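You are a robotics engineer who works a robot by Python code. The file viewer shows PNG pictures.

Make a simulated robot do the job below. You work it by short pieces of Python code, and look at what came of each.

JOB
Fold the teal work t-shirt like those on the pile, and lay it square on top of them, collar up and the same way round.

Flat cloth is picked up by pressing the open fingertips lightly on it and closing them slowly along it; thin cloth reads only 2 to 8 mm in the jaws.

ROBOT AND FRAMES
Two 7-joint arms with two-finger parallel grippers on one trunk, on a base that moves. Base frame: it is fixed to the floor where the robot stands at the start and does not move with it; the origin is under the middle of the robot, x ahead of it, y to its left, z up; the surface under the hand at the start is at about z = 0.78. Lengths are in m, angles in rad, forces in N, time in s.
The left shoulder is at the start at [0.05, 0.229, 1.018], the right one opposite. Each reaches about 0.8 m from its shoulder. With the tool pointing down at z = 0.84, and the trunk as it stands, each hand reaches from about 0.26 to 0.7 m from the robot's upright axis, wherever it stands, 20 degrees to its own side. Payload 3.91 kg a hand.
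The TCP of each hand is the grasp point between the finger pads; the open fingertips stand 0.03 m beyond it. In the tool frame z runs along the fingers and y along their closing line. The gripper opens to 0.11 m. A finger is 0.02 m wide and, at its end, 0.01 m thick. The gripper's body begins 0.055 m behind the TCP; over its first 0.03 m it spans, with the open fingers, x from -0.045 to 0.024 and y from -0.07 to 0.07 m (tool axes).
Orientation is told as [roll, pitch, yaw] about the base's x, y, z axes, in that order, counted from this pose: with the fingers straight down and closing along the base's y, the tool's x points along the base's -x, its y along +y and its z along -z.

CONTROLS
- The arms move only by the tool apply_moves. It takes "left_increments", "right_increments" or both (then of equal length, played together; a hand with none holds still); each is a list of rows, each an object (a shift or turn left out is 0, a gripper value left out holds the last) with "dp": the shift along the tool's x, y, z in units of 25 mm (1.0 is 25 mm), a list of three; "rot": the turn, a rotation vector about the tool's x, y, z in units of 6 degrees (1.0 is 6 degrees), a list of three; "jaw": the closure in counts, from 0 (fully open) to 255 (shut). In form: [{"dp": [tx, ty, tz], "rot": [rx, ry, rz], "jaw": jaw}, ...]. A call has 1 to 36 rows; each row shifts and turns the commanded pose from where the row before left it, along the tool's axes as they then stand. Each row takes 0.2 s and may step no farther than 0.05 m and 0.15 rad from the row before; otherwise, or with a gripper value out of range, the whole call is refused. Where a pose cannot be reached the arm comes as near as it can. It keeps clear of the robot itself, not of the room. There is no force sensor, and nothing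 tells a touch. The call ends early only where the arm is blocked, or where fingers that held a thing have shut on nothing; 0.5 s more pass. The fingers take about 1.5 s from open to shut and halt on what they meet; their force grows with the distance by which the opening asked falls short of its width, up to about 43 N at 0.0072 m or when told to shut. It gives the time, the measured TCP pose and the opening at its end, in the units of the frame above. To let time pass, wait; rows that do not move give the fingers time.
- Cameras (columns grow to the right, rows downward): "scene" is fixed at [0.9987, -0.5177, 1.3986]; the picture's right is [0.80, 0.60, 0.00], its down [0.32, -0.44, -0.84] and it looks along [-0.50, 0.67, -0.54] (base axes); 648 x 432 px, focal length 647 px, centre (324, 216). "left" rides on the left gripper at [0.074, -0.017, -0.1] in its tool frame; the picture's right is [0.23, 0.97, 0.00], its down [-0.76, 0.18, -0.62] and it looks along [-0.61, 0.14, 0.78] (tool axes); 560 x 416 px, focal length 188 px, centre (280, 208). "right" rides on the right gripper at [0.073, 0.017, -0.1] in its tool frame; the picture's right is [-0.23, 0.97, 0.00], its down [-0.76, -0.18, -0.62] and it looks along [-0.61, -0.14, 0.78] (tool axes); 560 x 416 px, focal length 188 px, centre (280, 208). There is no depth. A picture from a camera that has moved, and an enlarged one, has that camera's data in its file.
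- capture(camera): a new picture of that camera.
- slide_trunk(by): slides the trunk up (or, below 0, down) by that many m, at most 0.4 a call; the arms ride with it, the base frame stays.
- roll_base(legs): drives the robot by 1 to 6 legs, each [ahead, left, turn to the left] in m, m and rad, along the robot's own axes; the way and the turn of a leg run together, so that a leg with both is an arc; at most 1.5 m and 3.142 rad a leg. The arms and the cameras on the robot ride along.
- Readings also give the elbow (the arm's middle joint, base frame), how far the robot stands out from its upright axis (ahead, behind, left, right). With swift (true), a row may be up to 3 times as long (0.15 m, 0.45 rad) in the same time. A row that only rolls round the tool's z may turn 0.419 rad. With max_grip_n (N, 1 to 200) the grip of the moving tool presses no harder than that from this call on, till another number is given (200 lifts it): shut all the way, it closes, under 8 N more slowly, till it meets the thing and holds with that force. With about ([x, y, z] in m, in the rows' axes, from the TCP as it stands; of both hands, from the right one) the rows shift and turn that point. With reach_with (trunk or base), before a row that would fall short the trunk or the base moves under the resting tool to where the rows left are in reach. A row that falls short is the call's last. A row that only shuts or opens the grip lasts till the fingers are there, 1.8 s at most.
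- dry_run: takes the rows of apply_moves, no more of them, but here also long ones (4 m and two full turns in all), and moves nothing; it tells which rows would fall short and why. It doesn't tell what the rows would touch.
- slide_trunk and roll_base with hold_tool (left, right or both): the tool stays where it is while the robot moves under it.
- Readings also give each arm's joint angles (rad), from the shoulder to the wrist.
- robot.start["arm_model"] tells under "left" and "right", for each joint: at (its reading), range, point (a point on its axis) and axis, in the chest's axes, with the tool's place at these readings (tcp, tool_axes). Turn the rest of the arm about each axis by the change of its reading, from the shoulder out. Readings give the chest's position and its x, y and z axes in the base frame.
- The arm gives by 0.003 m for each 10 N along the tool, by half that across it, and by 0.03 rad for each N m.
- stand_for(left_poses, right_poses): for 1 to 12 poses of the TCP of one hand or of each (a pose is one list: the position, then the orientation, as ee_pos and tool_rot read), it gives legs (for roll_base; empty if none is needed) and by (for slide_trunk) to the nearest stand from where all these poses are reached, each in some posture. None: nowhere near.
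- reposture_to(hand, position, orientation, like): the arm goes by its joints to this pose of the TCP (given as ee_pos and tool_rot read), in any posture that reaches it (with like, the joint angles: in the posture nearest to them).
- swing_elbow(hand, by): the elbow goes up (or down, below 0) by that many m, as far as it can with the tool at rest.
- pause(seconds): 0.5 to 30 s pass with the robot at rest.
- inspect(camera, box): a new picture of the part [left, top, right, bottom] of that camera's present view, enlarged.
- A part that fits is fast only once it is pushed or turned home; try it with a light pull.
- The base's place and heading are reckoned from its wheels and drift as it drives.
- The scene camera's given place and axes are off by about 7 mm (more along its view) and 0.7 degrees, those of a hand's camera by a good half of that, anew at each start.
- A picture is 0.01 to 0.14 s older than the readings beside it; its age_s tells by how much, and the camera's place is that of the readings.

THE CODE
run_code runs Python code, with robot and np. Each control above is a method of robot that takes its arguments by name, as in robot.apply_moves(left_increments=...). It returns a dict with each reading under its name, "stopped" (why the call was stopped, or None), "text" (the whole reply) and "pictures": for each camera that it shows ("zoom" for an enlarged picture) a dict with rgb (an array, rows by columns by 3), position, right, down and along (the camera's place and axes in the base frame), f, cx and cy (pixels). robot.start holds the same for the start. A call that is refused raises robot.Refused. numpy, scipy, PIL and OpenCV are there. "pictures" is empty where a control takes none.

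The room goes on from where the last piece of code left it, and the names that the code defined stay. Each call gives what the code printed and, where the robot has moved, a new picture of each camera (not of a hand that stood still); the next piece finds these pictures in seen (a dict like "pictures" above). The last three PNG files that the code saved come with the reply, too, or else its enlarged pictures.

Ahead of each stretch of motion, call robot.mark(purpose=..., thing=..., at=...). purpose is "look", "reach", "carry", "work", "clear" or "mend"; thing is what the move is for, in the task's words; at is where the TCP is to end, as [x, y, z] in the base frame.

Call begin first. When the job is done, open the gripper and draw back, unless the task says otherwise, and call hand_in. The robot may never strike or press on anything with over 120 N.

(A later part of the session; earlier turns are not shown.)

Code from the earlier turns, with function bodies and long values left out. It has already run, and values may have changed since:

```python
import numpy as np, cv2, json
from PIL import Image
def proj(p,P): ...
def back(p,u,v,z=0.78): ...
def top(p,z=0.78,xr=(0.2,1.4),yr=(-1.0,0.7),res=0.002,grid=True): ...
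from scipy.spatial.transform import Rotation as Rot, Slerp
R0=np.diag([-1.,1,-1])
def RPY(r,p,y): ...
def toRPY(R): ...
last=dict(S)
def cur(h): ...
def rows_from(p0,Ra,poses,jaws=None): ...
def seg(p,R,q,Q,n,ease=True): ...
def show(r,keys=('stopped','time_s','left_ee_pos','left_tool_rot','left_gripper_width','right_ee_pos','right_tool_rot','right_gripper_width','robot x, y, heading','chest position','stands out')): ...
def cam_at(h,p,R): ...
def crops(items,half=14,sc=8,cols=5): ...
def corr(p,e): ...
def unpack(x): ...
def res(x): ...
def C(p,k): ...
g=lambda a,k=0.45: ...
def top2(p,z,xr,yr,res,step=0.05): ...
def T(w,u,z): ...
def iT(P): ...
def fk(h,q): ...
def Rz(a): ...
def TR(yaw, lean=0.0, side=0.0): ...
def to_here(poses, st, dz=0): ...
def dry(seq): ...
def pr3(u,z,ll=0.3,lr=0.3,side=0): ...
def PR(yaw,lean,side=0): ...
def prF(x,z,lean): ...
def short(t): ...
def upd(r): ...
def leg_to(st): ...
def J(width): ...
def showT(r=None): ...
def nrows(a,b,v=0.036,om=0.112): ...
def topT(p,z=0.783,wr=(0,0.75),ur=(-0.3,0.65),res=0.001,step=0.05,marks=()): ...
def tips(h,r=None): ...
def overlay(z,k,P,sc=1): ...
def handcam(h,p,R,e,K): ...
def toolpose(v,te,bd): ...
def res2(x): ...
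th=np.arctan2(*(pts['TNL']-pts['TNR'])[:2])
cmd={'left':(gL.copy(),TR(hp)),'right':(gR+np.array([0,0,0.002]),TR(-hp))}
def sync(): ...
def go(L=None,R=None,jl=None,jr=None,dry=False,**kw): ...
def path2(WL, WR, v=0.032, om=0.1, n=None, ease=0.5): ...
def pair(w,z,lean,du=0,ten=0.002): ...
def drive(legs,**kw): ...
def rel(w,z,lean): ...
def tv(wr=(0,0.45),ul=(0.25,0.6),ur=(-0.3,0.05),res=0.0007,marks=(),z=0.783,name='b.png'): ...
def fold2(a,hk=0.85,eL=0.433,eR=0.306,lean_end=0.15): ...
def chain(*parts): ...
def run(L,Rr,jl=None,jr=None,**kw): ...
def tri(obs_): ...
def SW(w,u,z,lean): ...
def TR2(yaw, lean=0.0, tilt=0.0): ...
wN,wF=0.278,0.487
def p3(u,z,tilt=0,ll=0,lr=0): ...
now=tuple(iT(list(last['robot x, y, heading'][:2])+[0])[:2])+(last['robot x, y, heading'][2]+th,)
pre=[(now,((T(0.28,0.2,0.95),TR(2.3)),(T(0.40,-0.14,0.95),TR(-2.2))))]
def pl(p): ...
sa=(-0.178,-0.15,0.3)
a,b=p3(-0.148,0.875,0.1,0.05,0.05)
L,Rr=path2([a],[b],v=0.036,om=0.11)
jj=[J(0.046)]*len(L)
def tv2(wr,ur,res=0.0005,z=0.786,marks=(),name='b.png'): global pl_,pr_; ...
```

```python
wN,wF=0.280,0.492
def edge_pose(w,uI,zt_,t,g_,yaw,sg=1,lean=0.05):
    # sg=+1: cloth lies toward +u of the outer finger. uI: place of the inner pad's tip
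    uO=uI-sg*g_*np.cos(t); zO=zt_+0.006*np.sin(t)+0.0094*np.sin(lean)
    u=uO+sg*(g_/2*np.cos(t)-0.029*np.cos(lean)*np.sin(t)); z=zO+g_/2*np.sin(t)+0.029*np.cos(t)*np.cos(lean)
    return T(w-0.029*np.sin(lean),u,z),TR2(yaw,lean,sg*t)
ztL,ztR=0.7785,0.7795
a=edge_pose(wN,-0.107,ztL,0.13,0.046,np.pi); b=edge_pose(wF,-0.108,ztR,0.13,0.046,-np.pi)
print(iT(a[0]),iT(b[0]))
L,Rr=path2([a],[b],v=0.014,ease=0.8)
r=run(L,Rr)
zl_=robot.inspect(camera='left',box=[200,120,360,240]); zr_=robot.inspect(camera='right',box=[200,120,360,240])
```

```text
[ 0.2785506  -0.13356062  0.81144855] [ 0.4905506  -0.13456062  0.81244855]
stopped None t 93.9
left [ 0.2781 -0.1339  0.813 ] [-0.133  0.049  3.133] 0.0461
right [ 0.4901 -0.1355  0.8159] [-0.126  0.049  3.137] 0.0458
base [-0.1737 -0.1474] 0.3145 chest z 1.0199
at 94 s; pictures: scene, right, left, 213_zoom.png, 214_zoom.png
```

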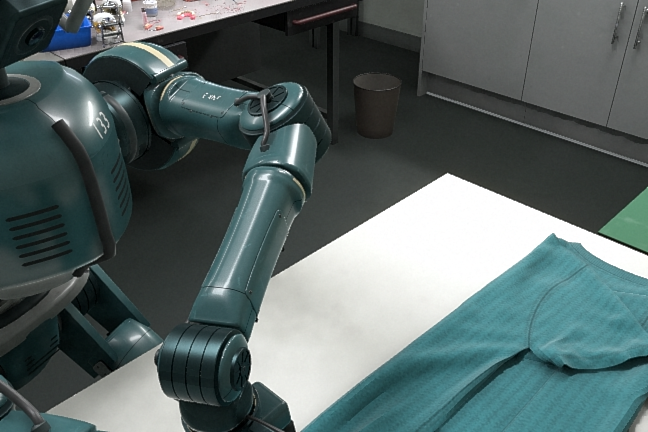

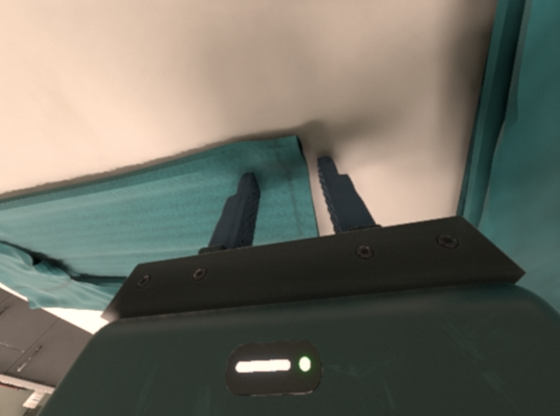

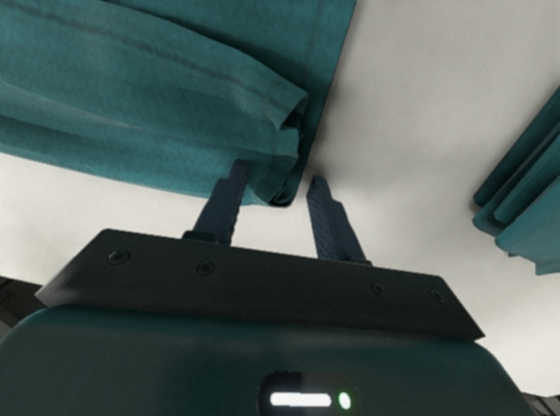

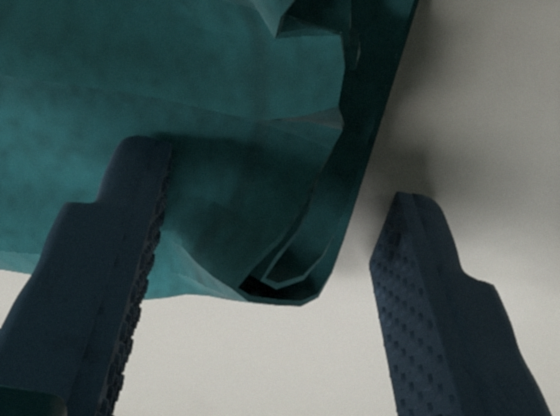

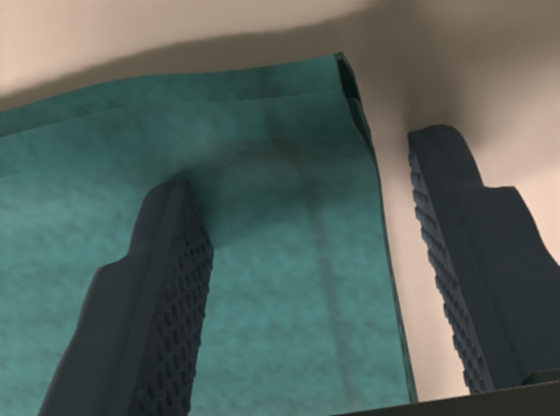

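```python
robot.mark(purpose='work',thing='teal work t-shirt: pinch the hem and fold it up to the shoulders',at=[float(a) for a in T(wN,0.46,0.83)])
ztR=0.7805
gs=[0.040,0.034,0.028,0.022,0.016,0.010,0.007,0.007]; ts=[0.15,0.17,0.19,0.23,0.27,0.31,0.33,0.33]
L=[edge_pose(wN,-0.107,ztL,t,g_,np.pi) for t,g_ in zip(ts,gs)]; Rr=[edge_pose(wF,-0.108,ztR,t,g_,-np.pi) for t,g_ in zip(ts,gs)]
jj=[J(x) for x in [0.046,0.040,0.034,0.028,0.022,0.016]]+[255,255]
r=run(L,Rr,jj,jj)
zl_=robot.inspect(camera='left',box=[200,120,360,240]); zr_=robot.inspect(camera='right',box=[200,120,360,240])
```

```text
stopped None t 95.7
left [ 0.2788 -0.1203  0.8115] [-0.335  0.048  3.122] 0.0035
right [ 0.4903 -0.1197  0.8143] [-0.337  0.053  3.124] 0.0061
base [-0.1736 -0.1473] 0.3145 chest z 1.0198
at 96 s; pictures: scene, right, left, 218_zoom.png, 219_zoom.png
```

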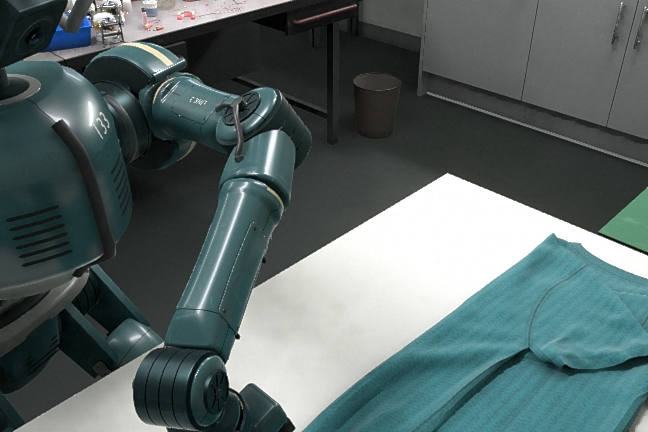

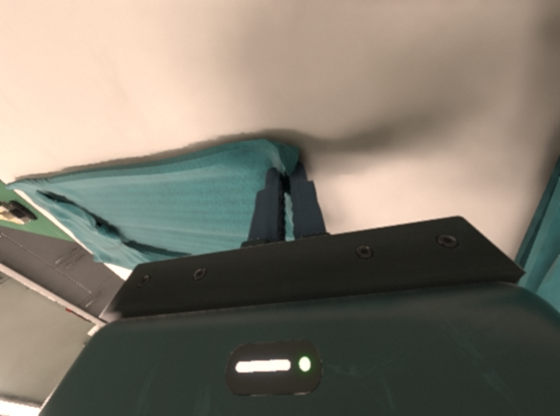

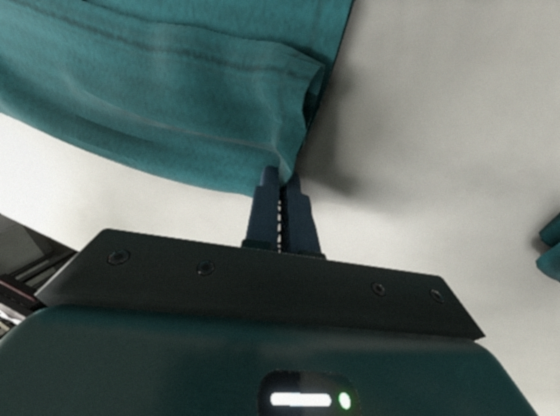

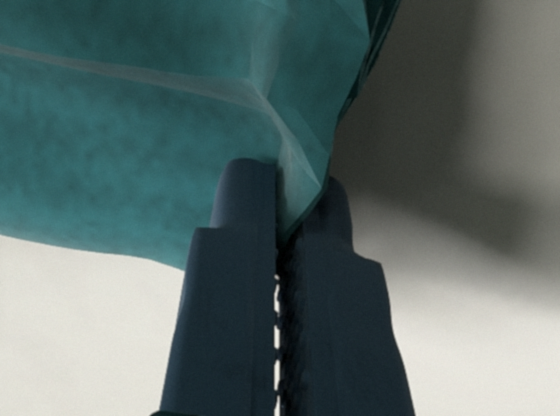

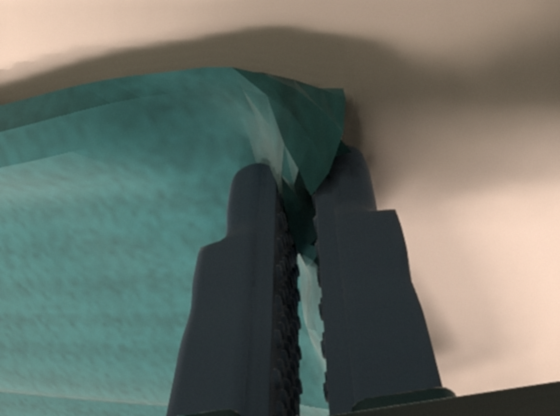

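```python
def tipP(u,h,tilt,ll,lr,dw=0.0):
    out=[]
    for w,yaw,le,z0 in((wN-dw,np.pi,ll,0.782),(wF+dw,-np.pi,lr,0.784)):
        R=TR2(yaw,le,tilt); out.append((T(w,u,z0+h)-R[:,2]*0.029,R))
    return out
A=[tipP(-0.105,0.025,0.33,0.07,0.07),tipP(-0.05,0.075,0.3,0.15,0.18)]
L,Rr=path2([a[0] for a in A],[a[1] for a in A],v=0.018)
r=run(L,Rr)
now=tuple(iT(list(last['robot x, y, heading'][:2])+[0])[:2])+(last['robot x, y, heading'][2]+th,)
for ur_,phi in [(0.36,0.31),(0.39,0.31),(0.36,0.38),(0.33,0.38)]:
    s2=(now[0],now[1]+0.24,now[2]); s3=(now[0],ur_,phi)
    seq=[(now,tipP(0.06,0.17,0.2,0.35,0.42)),(s2,tipP(0.30,0.17,0.2,0.35,0.42)),(s3,tipP(0.30,0.17,0.2,0.35,0.42)),(s3,tipP(0.39,0.09,-0.05,0.3,0.3)),(s3,tipP(0.475,0.02,-0.35,0.2,0.2)),(s3,tipP(0.515,0.008,-0.25,0.2,0.2)),(s3,tipP(0.49,0.008,-0.45,0.2,0.2))]
    print(ur_,phi,short(dry(seq)))
zl_=robot.inspect(camera='left',box=[170,0,430,240]); zr_=robot.inspect(camera='right',box=[170,80,390,240])
```

```text
stopped None t 97.6
left [ 0.2756 -0.0595  0.8848] [-0.303  0.141  3.096] 0.0035
right [ 0.4867 -0.0596  0.886 ] [-0.304  0.167  3.088] 0.0054
base [-0.1736 -0.1474] 0.3145 chest z 1.02
0.36 0.31 left row 3  the arm would meet the robot's body; short by 0.021 | right row 5, 6, 7  the arm is stretched; short by 0.029
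0.39 0.31 left row 3  the arm would meet the robot's body; short by 0.048 | right row 5, 6, 7  the arm is stretched; short by 0.009
0.36 0.38 left row 3  the arm would meet the robot's body; short by 0.041 | right row 5, 6, 7  the arm is stretched; short by 0.01
0.33 0.38 right row 5, 6, 7  the arm is stretched; short by 0.03
at 98 s; pictures: scene, right, left, 227_zoom.png, 228_zoom.png
```

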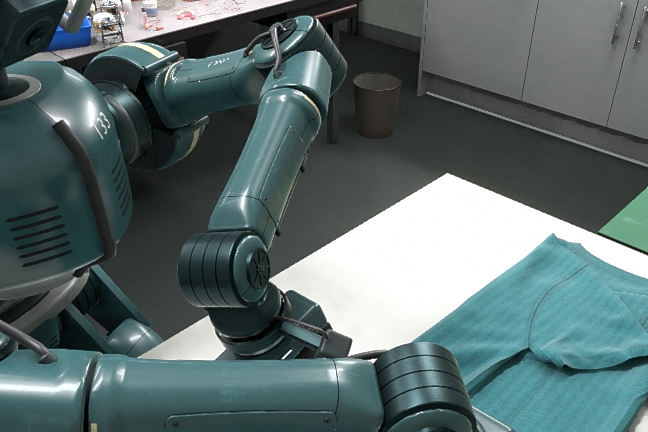

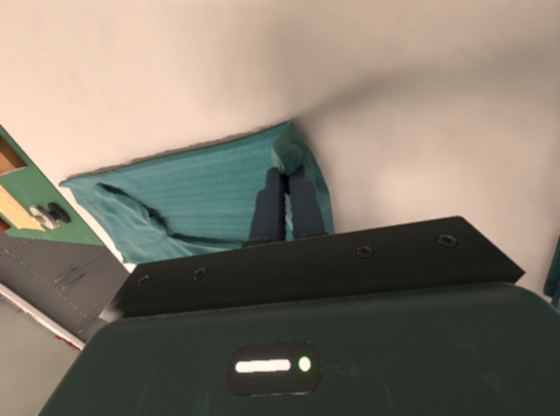

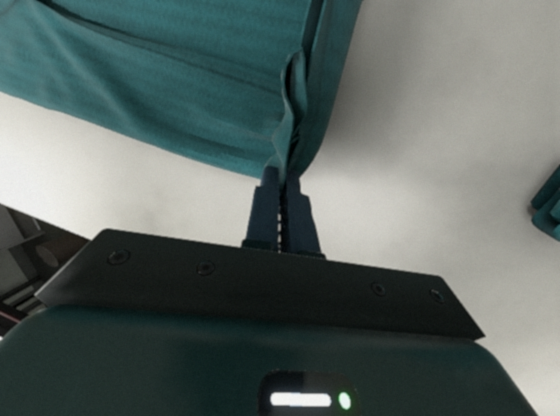

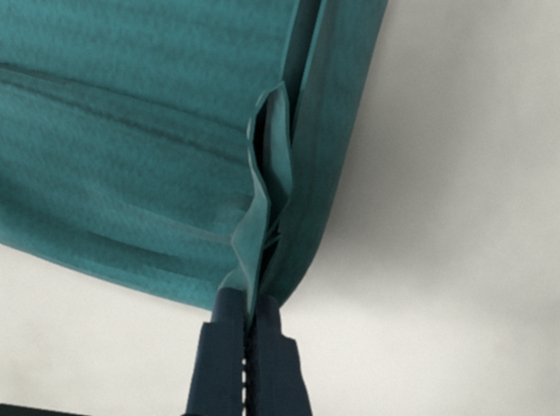

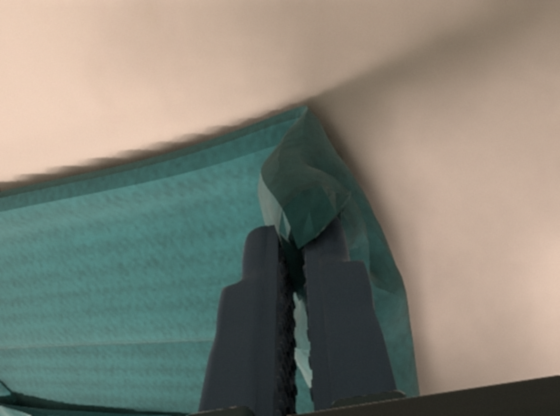

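```python
def tipQ(u,h,tl,tr,ll,lr,wn=None,wf=None):
    out=[]
    for w,yaw,le,ti,z0 in((wn or wN,np.pi,ll,tl,0.782),(wf or wF,-np.pi,lr,tr,0.784)):
        R=TR2(yaw,le,ti); out.append((T(w,u,z0+h)-R[:,2]*0.029,R))
    return out
for ur_,phi in [(0.39,0.38),(0.41,0.35),(0.39,0.45),(0.37,0.45),(0.37,0.5)]:
    s2=(now[0],now[1]+0.24,now[2]); s3=(now[0],ur_,phi)
    ap=lambda u:tipQ(u,0.175,-0.25,0.25,0.25,0.42)
    seq=[(now,ap(0.065)),(s2,ap(0.305)),(s3,ap(0.305)),(s3,tipQ(0.39,0.09,-0.3,0,0.2,0.3)),(s3,tipQ(0.475,0.02,-0.4,-0.35,0.15,0.2)),(s3,tipP(0.515,0.008,-0.25,0.15,0.2)),(s3,tipP(0.49,0.008,-0.45,0.15,0.2))]
    print(ur_,phi,short(dry(seq)))
```

```text
0.39 0.38 right row 6, 7  the arm is stretched; short by 0.008
0.41 0.35 right row 7  joint 4 at its end (1 is at the shoulder); short by 0.014
0.39 0.45 OK
0.37 0.45 right row 7  the arm is stretched; short by 0.014
0.37 0.5 OK
at 98 s; pictures: scene
```

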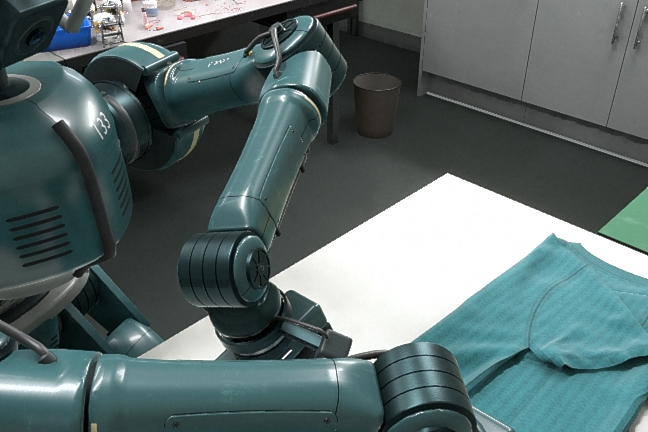

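```python
a,b=ap(0.065)
L,Rr=path2([a],[b],v=0.022)
r=run(L,Rr)
if r:
    r=drive([leg_to((-0.176,now[1]+0.235,now[2]))]); showT()
```

```text
stopped None t 100.2
left [0.2728 0.0715 0.9849] [ 0.255  0.246 -3.078] 0.0035
right [0.48   0.058  0.9851] [-0.274  0.405  3.03 ] 0.0054
base [-0.1736 -0.1474] 0.3145 chest z 1.02
stopped None t 103.1
left [0.2694 0.3104 0.9844] [ 0.253  0.246 -3.075] 0.0035
right [0.4765 0.2973 0.9843] [-0.274  0.405  3.034] 0.0054
base [-0.1766  0.0957] 0.3195 chest z 1.0198
at 103 s; pictures: scene, right, left
```

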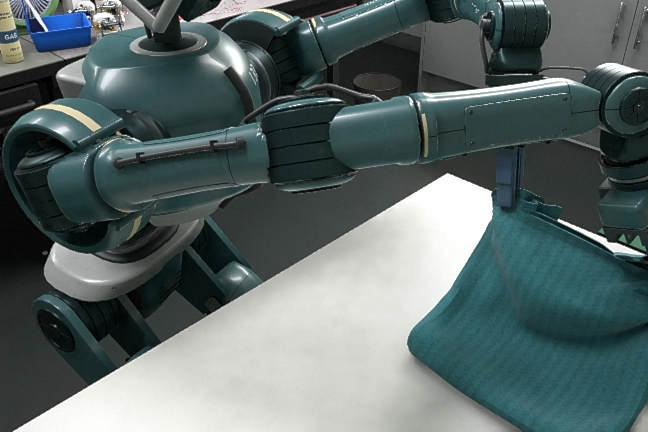

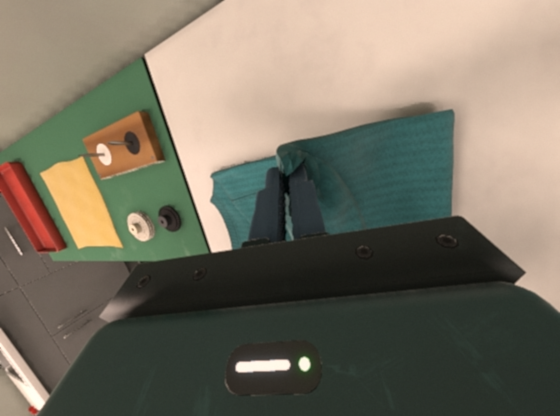

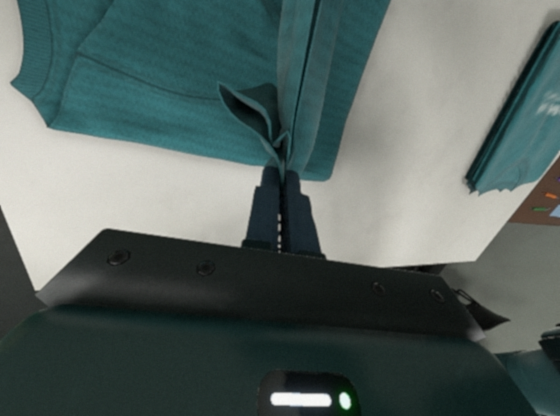

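```python
Image.fromarray(topT(C(seen['scene'],'scene'),0.786,wr=(0.15,0.6),ur=(0.0,0.62),res=0.0008)).save('a.png')
r=drive([leg_to((-0.179,0.385,0.48))],hold_tool='both'); showT()
tv2((0.15,0.6),(0.1,0.62),res=0.0009,z=0.786)
```

```text
stopped None t 109.6
left [0.2719 0.3014 0.9843] [ 0.253  0.246 -3.078] 0.0035
right [0.4788 0.287  0.9844] [-0.274  0.405  3.028] 0.0054
base [-0.1725  0.3443] 0.4495 chest z 1.0192
at 110 s; pictures: scene, right, left, a.png, b.png
```

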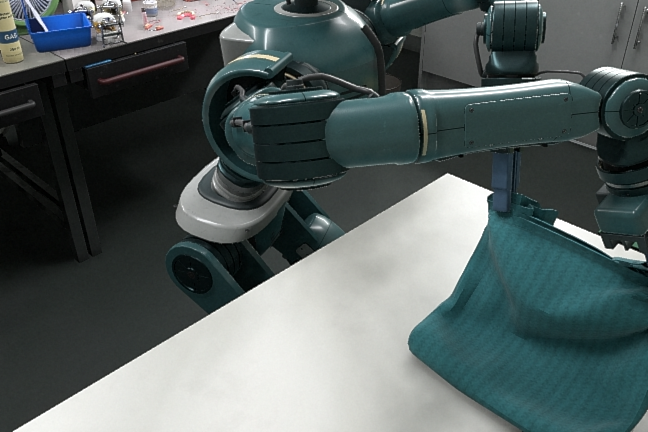

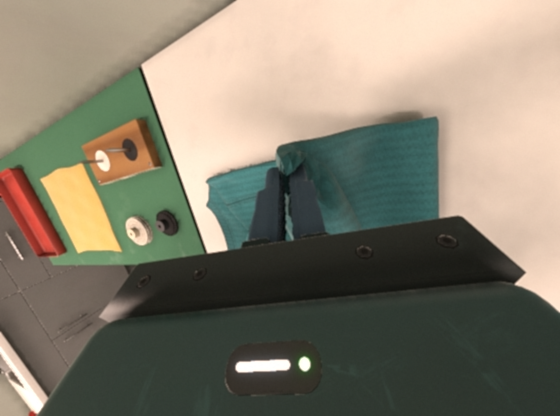

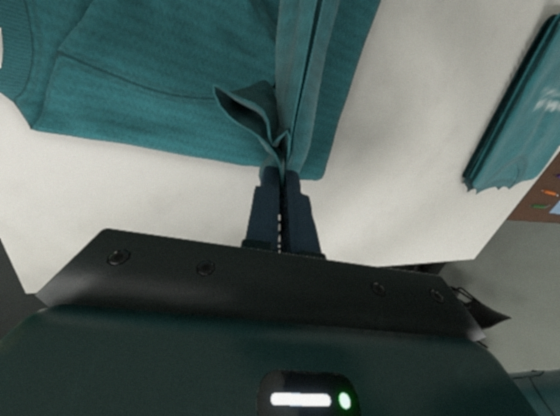

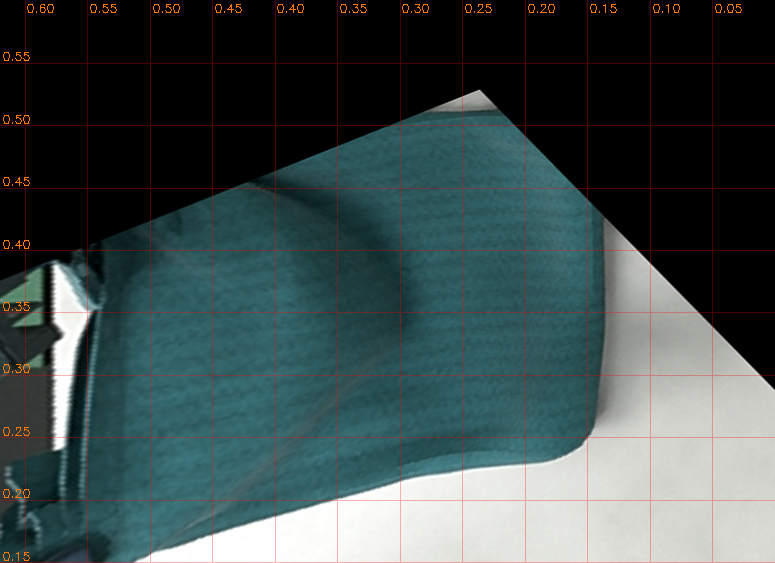

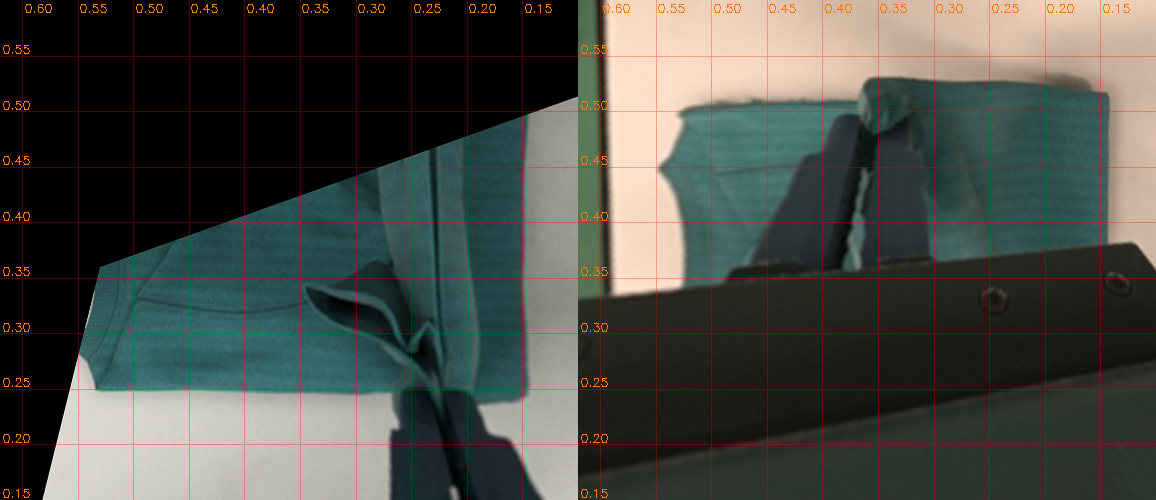

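```python
print(r['text'][:600])
wN,wF=0.274,0.486
A=[tipQ(0.39,0.105,-0.3,0,0.2,0.35),tipQ(0.455,0.045,-0.4,-0.2,0.15,0.3),tipQ(0.478,0.027,-0.45,-0.3,0.12,0.3)]
L,Rr=path2([a[0] for a in A],[a[1] for a in A],v=0.018,om=0.07)
r=run(L,Rr)
if r:
    tv2((0.15,0.6),(0.1,0.62),res=0.0009,z=0.792)
    s_=robot.capture(camera='scene')['pictures']['scene']; Image.fromarray(topT(C(s_,'scene'),0.792,wr=(0.15,0.6),ur=(0.0,0.62),res=0.0008)).save('a.png')
```

```text
time_s: 109.6
left_ee_pos: [0.772, 0.1915, 0.9843]
left_tool_rot: [0.253, 0.246, 3.06]
left_gripper_width: 0.0035
left_joint angles: [2.051, -0.281, -1.621, 1.199, -1.168, 1.232, 1.059]
left_elbow: [0.595, 0.5101, 1.1529]
right_ee_pos: [0.9747, 0.1473, 0.9844]
right_tool_rot: [-0.274, 0.405, 2.883]
right_gripper_width: 0.0054
right_joint angles: [2.271, 0.962, -2.131, 1.583, -1.422, 1.176, 1.072]
right_elbow: [0.6751, -0.0909, 1.1338]
trunk travel left (down, up): [-0.239, 0.264]
robot x, y, heading: [0.3386, 0.2984, 0.304]
stands out: [0.59, 0.3, 0.3, 0.54]
chest position: [0.3375, 0.2978, 1.
stopped None t 113.4
left [0.2703 0.4905 0.835 ] [ 0.454  0.106 -3.089] 0.0035
right [0.4775 0.4858 0.837 ] [ 0.313  0.291 -3.052] 0.0054
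base [-0.1725  0.3443] 0.4495 chest z 1.0192
at 114 s; pictures: scene, right, left, b.png, a.png
```

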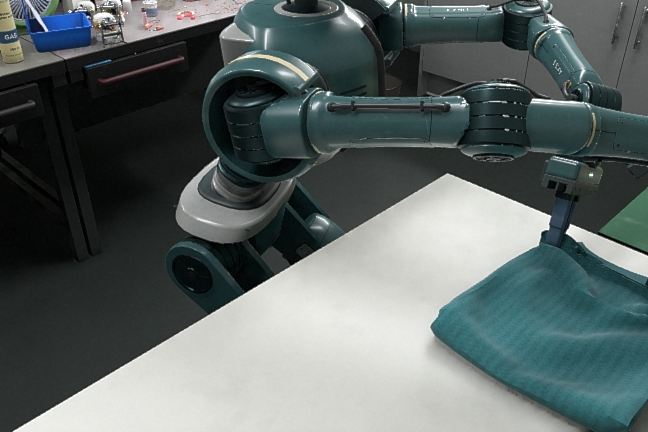

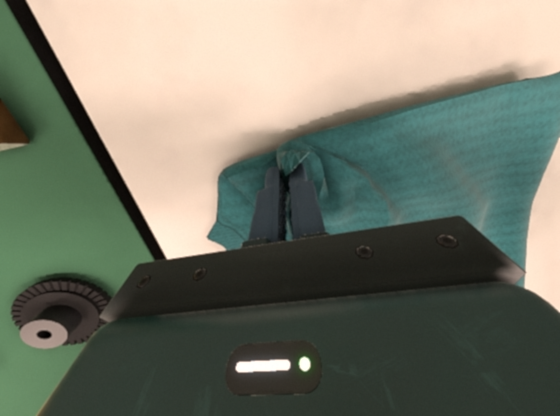

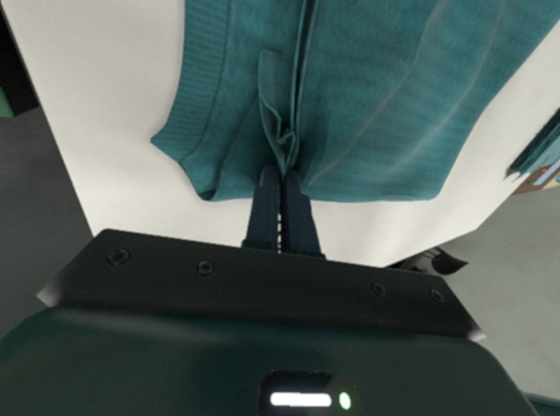

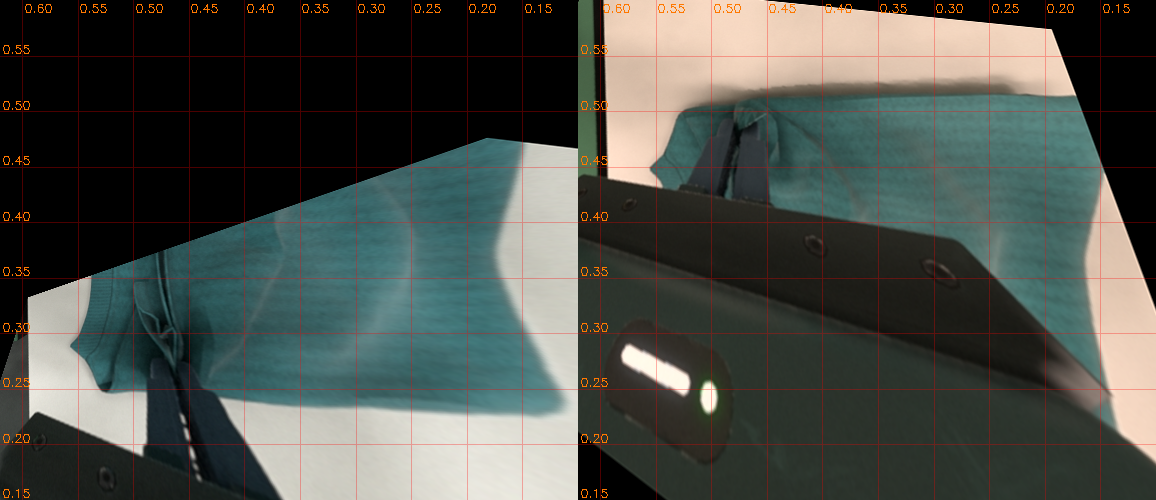

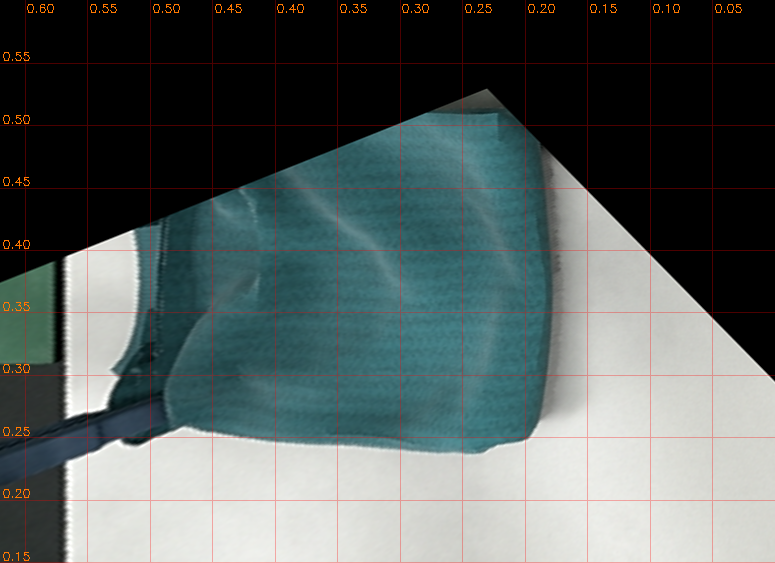

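```python
now=tuple(iT(list(last['robot x, y, heading'][:2])+[0])[:2])+(last['robot x, y, heading'][2]+th,)
def e4(g_,t,uI=0.483,ll=0.05,lr=0.1): return edge_pose(0.268,uI,0.779,t,g_,np.pi,-1,ll),edge_pose(0.486,uI,0.781,t,g_,-np.pi,-1,lr)
for s4 in [(-0.175,0.41,0.5),(-0.175,0.44,0.48),(-0.175,0.46,0.45),(-0.175,0.43,0.55)]:
    seq=[(s4,(cmd['left'],cmd['right'])),(s4,e4(0.068,0.17)),(s4,e4(0.03,0.34)),(s4,e4(0.012,0.55)),(s4,tipQ(0.46,0.12,-0.3,-0.2,0.2,0.3))]
    print(s4,short(dry(seq)))
```

```text
(-0.175, 0.41, 0.5) OK
(-0.175, 0.44, 0.48) OK
(-0.175, 0.46, 0.45) OK
(-0.175, 0.43, 0.55) OK
at 114 s; pictures: scene
```

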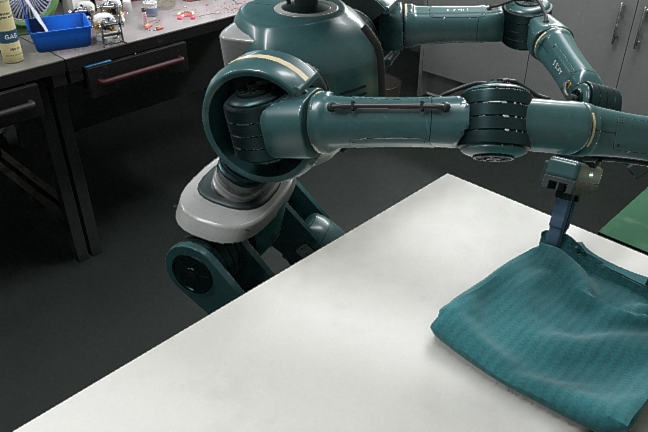

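```python
robot.mark(purpose='reach',thing='folded teal work t-shirt, both shoulders with the hem',at=[float(a) for a in T(0.268,0.515,0.815)])
r=drive([leg_to((-0.177,0.445,0.485))],hold_tool='both'); showT()
def e4(g_,t,uI=0.48,dz=0,ll=0.05,lr=0.1): return edge_pose(0.270,uI,0.779+dz,t,g_,np.pi,-1,ll),edge_pose(0.486,uI,0.781+dz,t,g_,-np.pi,-1,lr)
gs=[0.012,0.024,0.036,0.048,0.060,0.068]; ts=[0.40,0.36,0.31,0.26,0.21,0.17]; dzs=[0.024,0.022,0.022,0.023,0.025,0.026]
A=[e4(g_,t,dz=dz,ll=0.12-0.07*(i+1)/6,lr=0.3-0.2*(i+1)/6) for i,(g_,t,dz) in enumerate(zip(gs,ts,dzs))]
jj=[J(x) for x in gs]
r=run([a[0] for a in A],[a[1] for a in A],jj,jj)
tv2((0.2,0.56),(0.35,0.62),res=0.0005,z=0.786)
z=robot.inspect(camera='scene',box=[500,200,648,300])
```

```text
time_s: 118.2
left_ee_pos: [0.7984, 0.3777, 0.8354]
left_tool_rot: [0.452, 0.108, 3.047]
left_gripper_width: 0.0035
left_joint angles: [1.665, 0.056, -1.735, 1.407, -1.222, 1.018, 0.799]
left_elbow: [0.6101, 0.702, 1.045]
right_ee_pos: [1.0029, 0.3435, 0.8374]
right_tool_rot: [0.314, 0.283, 3.086]
right_gripper_width: 0.0038
right_joint angles: [1.888, 0.311, -2.255, 1.094, -1.419, 1.363, 1.126]
right_elbow: [0.767, 0.1891, 1.1001]
trunk travel left (down, up): [-0.239, 0.264]
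robot x, y, heading: [0.3458, 0.3668, 0.335]
stands out: [0.68, 0.3, 0.3, 0.38]
chest position: [0.345, 0.3698, 1.0187]
chest axes: [[0.9446, 0.3281, 0.0], [-0.3281, 0.9446, 0.0], [0.0, 0.0, 1.0]]
stopped in leg 1: the robot was blocked (the scanner: something stands in the base's way); the commanded pose is now the measured one
stopped stopped in leg 1: the robot was blocked (the scanner: something stands in the base's way); the commanded pose is now the measured one t 118.2
left [0.271  0.4894 0.8354] [ 0.452  0.108 -3.091] 0.0035
right [0.4783 0.4852 0.8374] [ 0.314  0.283 -3.052] 0.0038
base [-0.1753  0.413 ] 0.4805 chest z 1.0187
stopped None t 120.3
left [0.2686 0.5173 0.84  ] [ 0.174  0.051 -3.134] 0.0682
right [0.4832 0.5178 0.8437] [ 0.166  0.097 -3.122] 0.0685
base [-0.1753  0.413 ] 0.4805 chest z 1.0184
at 120 s; pictures: scene, right, left, b.png
```

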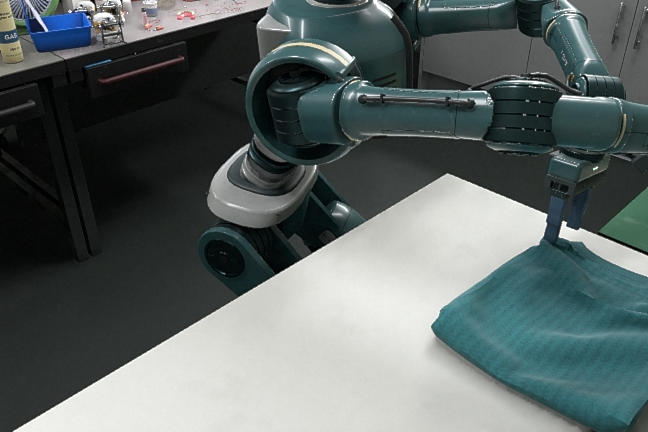

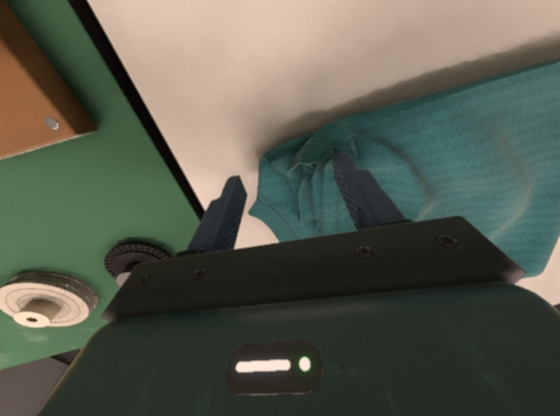

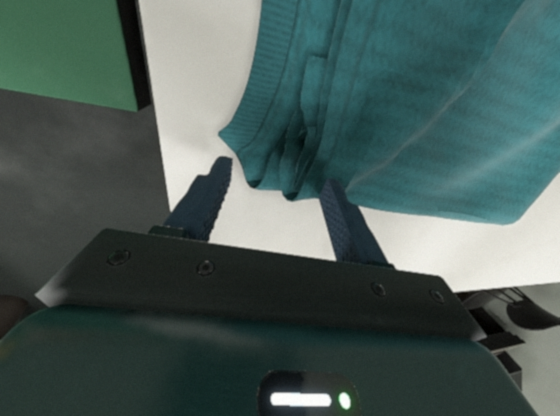

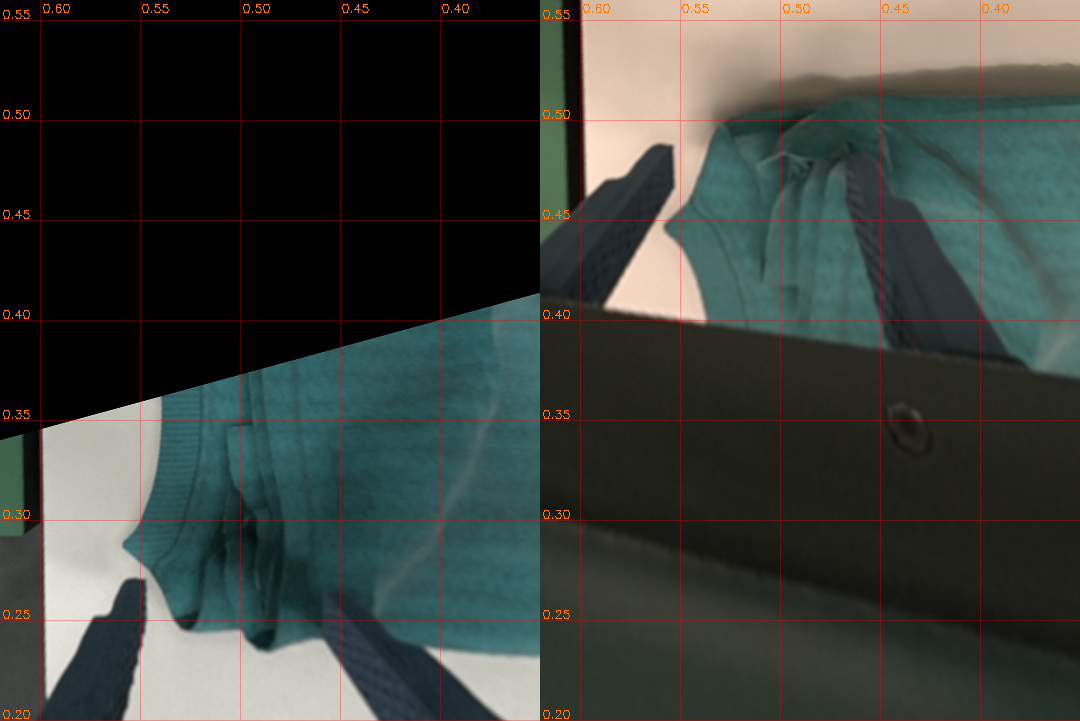

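```python
zl_=robot.inspect(camera='left',box=[200,90,380,224])['pictures']['zoom']; zr_=robot.inspect(camera='right',box=[220,100,400,234])['pictures']['zoom']
zs_=robot.inspect(camera='scene',box=[510,215,648,307])['pictures']['zoom']
for n_,z in (('a',zl_),('b',zr_),('c',zs_)): Image.fromarray(cv2.resize(g(z['rgb'],0.65),None,fx=1.7,fy=1.7,interpolation=cv2.INTER_CUBIC)).save(n_+'.png')
```

```text
at 120 s; pictures: a.png, b.png, c.png
```

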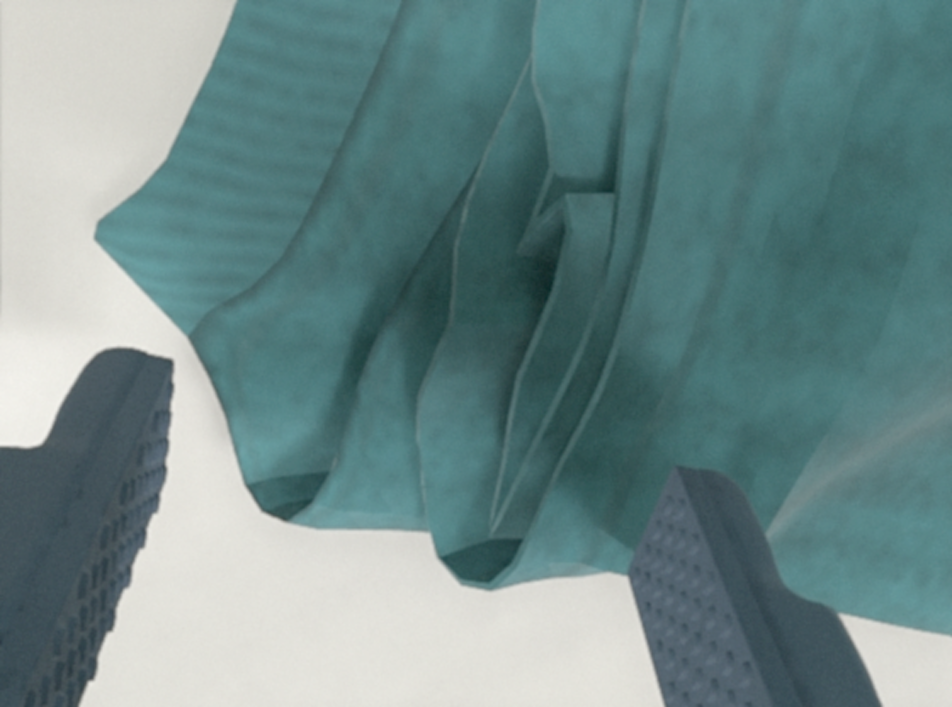

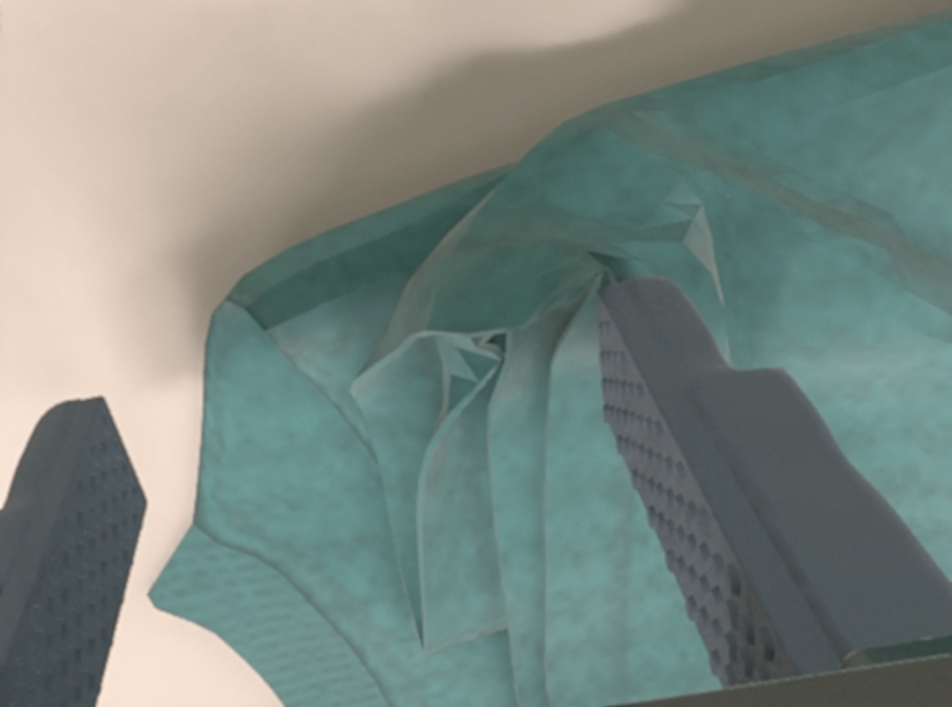

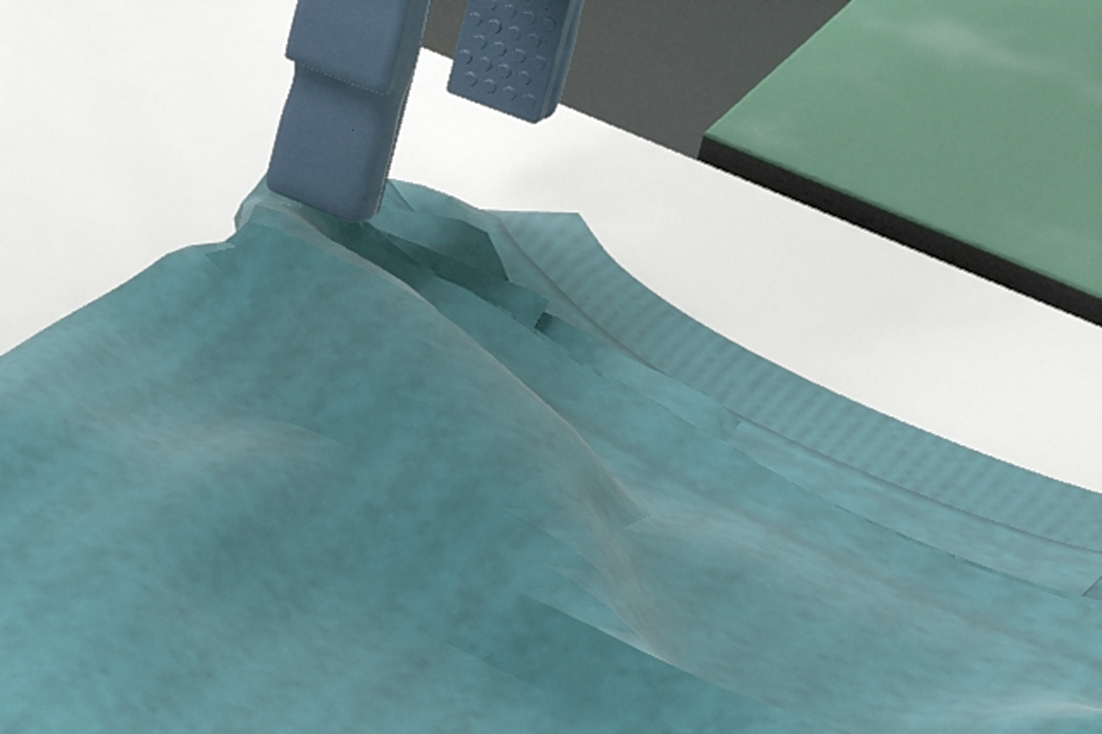

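```python
wN,wF=0.269,0.481
ztL,ztR=0.7785,0.7805
def e4(g_,tl,tr,uI=0.48,dz=0,ll=0.05,lr=0.1): return edge_pose(wN,uI,ztL+dz,tl,g_,np.pi,-1,ll),edge_pose(wF,uI-0.002,ztR+dz,tr,g_,-np.pi,-1,lr)
A=[e4(0.078,0.18,0.2,0.472,0.030),e4(0.080,0.18,0.2,0.469,0.020),e4(0.076,0.185,0.21,0.473,0.011),e4(0.071,0.19,0.22,0.478,0.004),e4(0.069,0.19,0.22,0.480,0.0),e4(0.069,0.19,0.22,0.480,0.0)]
jj=[J(x) for x in [0.074,0.080,0.080,0.076,0.069,0.069]]
r=run([a[0] for a in A],[a[1] for a in A],jj,jj); print(iT(A[-1][0][0]),iT(A[-1][1][0]))
zl_=robot.inspect(camera='left',box=[200,90,380,224])['pictures']['zoom']; zr_=robot.inspect(camera='right',box=[210,100,390,234])['pictures']['zoom']
zs_=robot.inspect(camera='scene',box=[510,215,648,307])['pictures']['zoom']
def zsave(k=1.4):
    for n_,z in (('a',zl_),('b',zr_),('c',zs_)): Image.fromarray(cv2.resize(g(z['rgb'],0.65),None,fx=k,fy=k,interpolation=cv2.INTER_CUBIC)).save(n_+'.png')
zsave()
```

```text
stopped None t 121.6
left [0.268  0.5176 0.8173] [ 0.189  0.056 -3.134] 0.0685
right [0.4781 0.5175 0.8218] [ 0.22   0.101 -3.118] 0.0682
base [-0.1753  0.413 ] 0.4785 chest z 1.0188
[0.2675506  0.51934921 0.81506112] [0.47810483 0.5179655  0.81843637]
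at 122 s; pictures: scene, right, left, a.png, b.png, c.png
```

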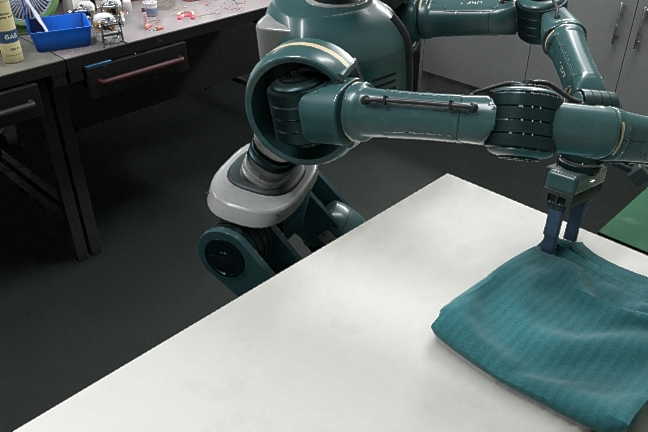

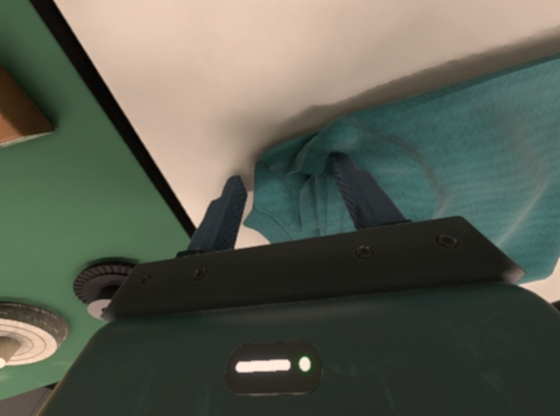

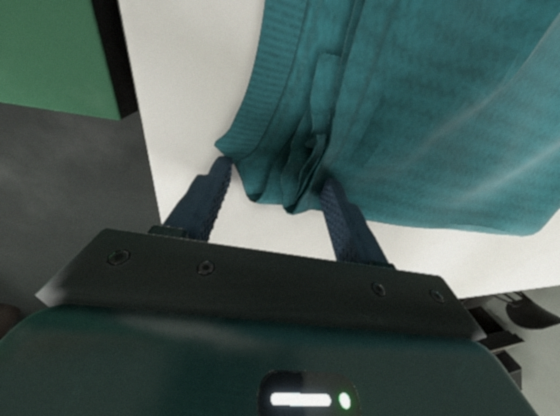

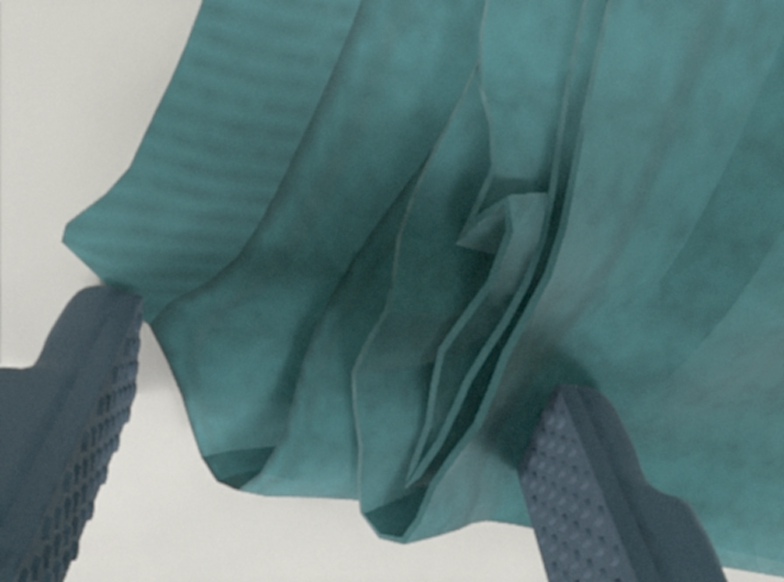

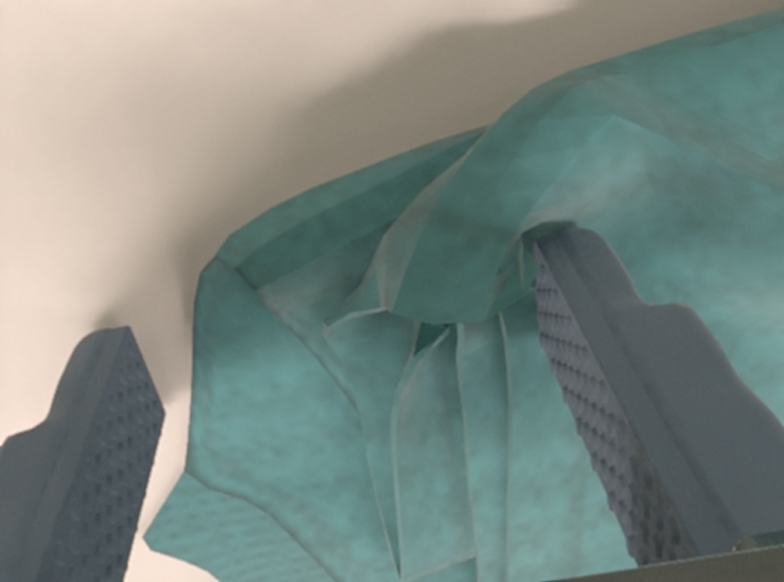

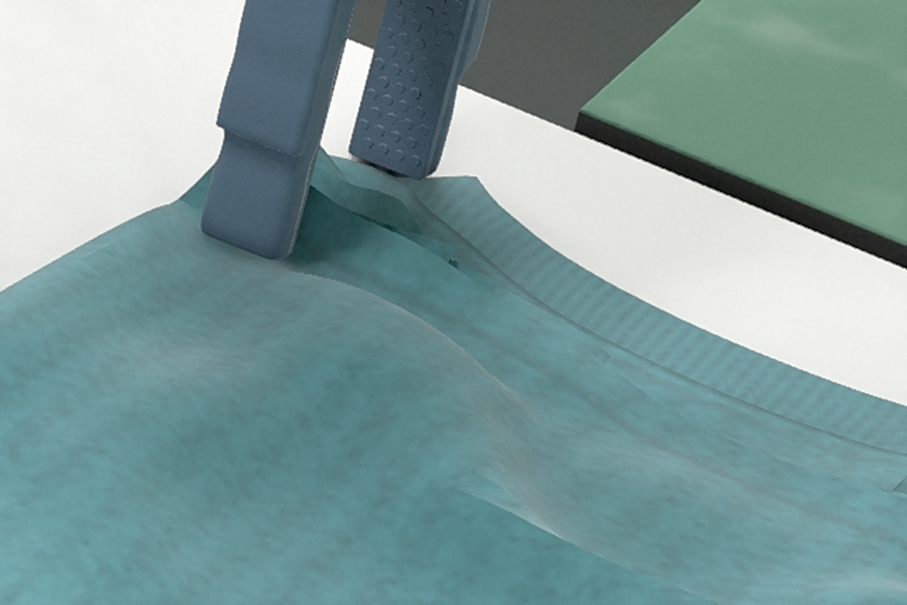

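```python
robot.mark(purpose='work',thing='pinch the folded teal work t-shirt at both shoulders',at=[float(a) for a in T(0.266,0.50,0.815)])
wN=0.266; ztR=0.7812
gs=[0.063,0.057,0.051,0.045,0.040]; ts=[0.205,0.22,0.24,0.27,0.30]
A=[e4(g_,t,t+0.03) for g_,t in zip(gs,ts)]
jj=[J(x) for x in gs]
r=run([a[0] for a in A],[a[1] for a in A],jj,jj); print(iT(A[-1][0][0]),iT(A[-1][1][0]))
def zz():
    global zl_,zr_,zs_
    zl_=robot.inspect(camera='left',box=[200,90,380,224])['pictures']['zoom']; zr_=robot.inspect(camera='right',box=[210,100,390,234])['pictures']['zoom']
    zs_=robot.inspect(camera='scene',box=[510,200,648,292])['pictures']['zoom']; zsave()
zz()
```

```text
stopped None t 123.3
left [0.2648 0.5095 0.8165] [ 0.29   0.049 -3.126] 0.0397
right [0.4774 0.5093 0.8208] [ 0.321  0.099 -3.108] 0.0394
base [-0.1753  0.4131] 0.4805 chest z 1.0187
[0.2645506  0.50766611 0.81432346] [0.47810483 0.50627115 0.81786172]
at 123 s; pictures: scene, right, left, a.png, b.png, c.png
```

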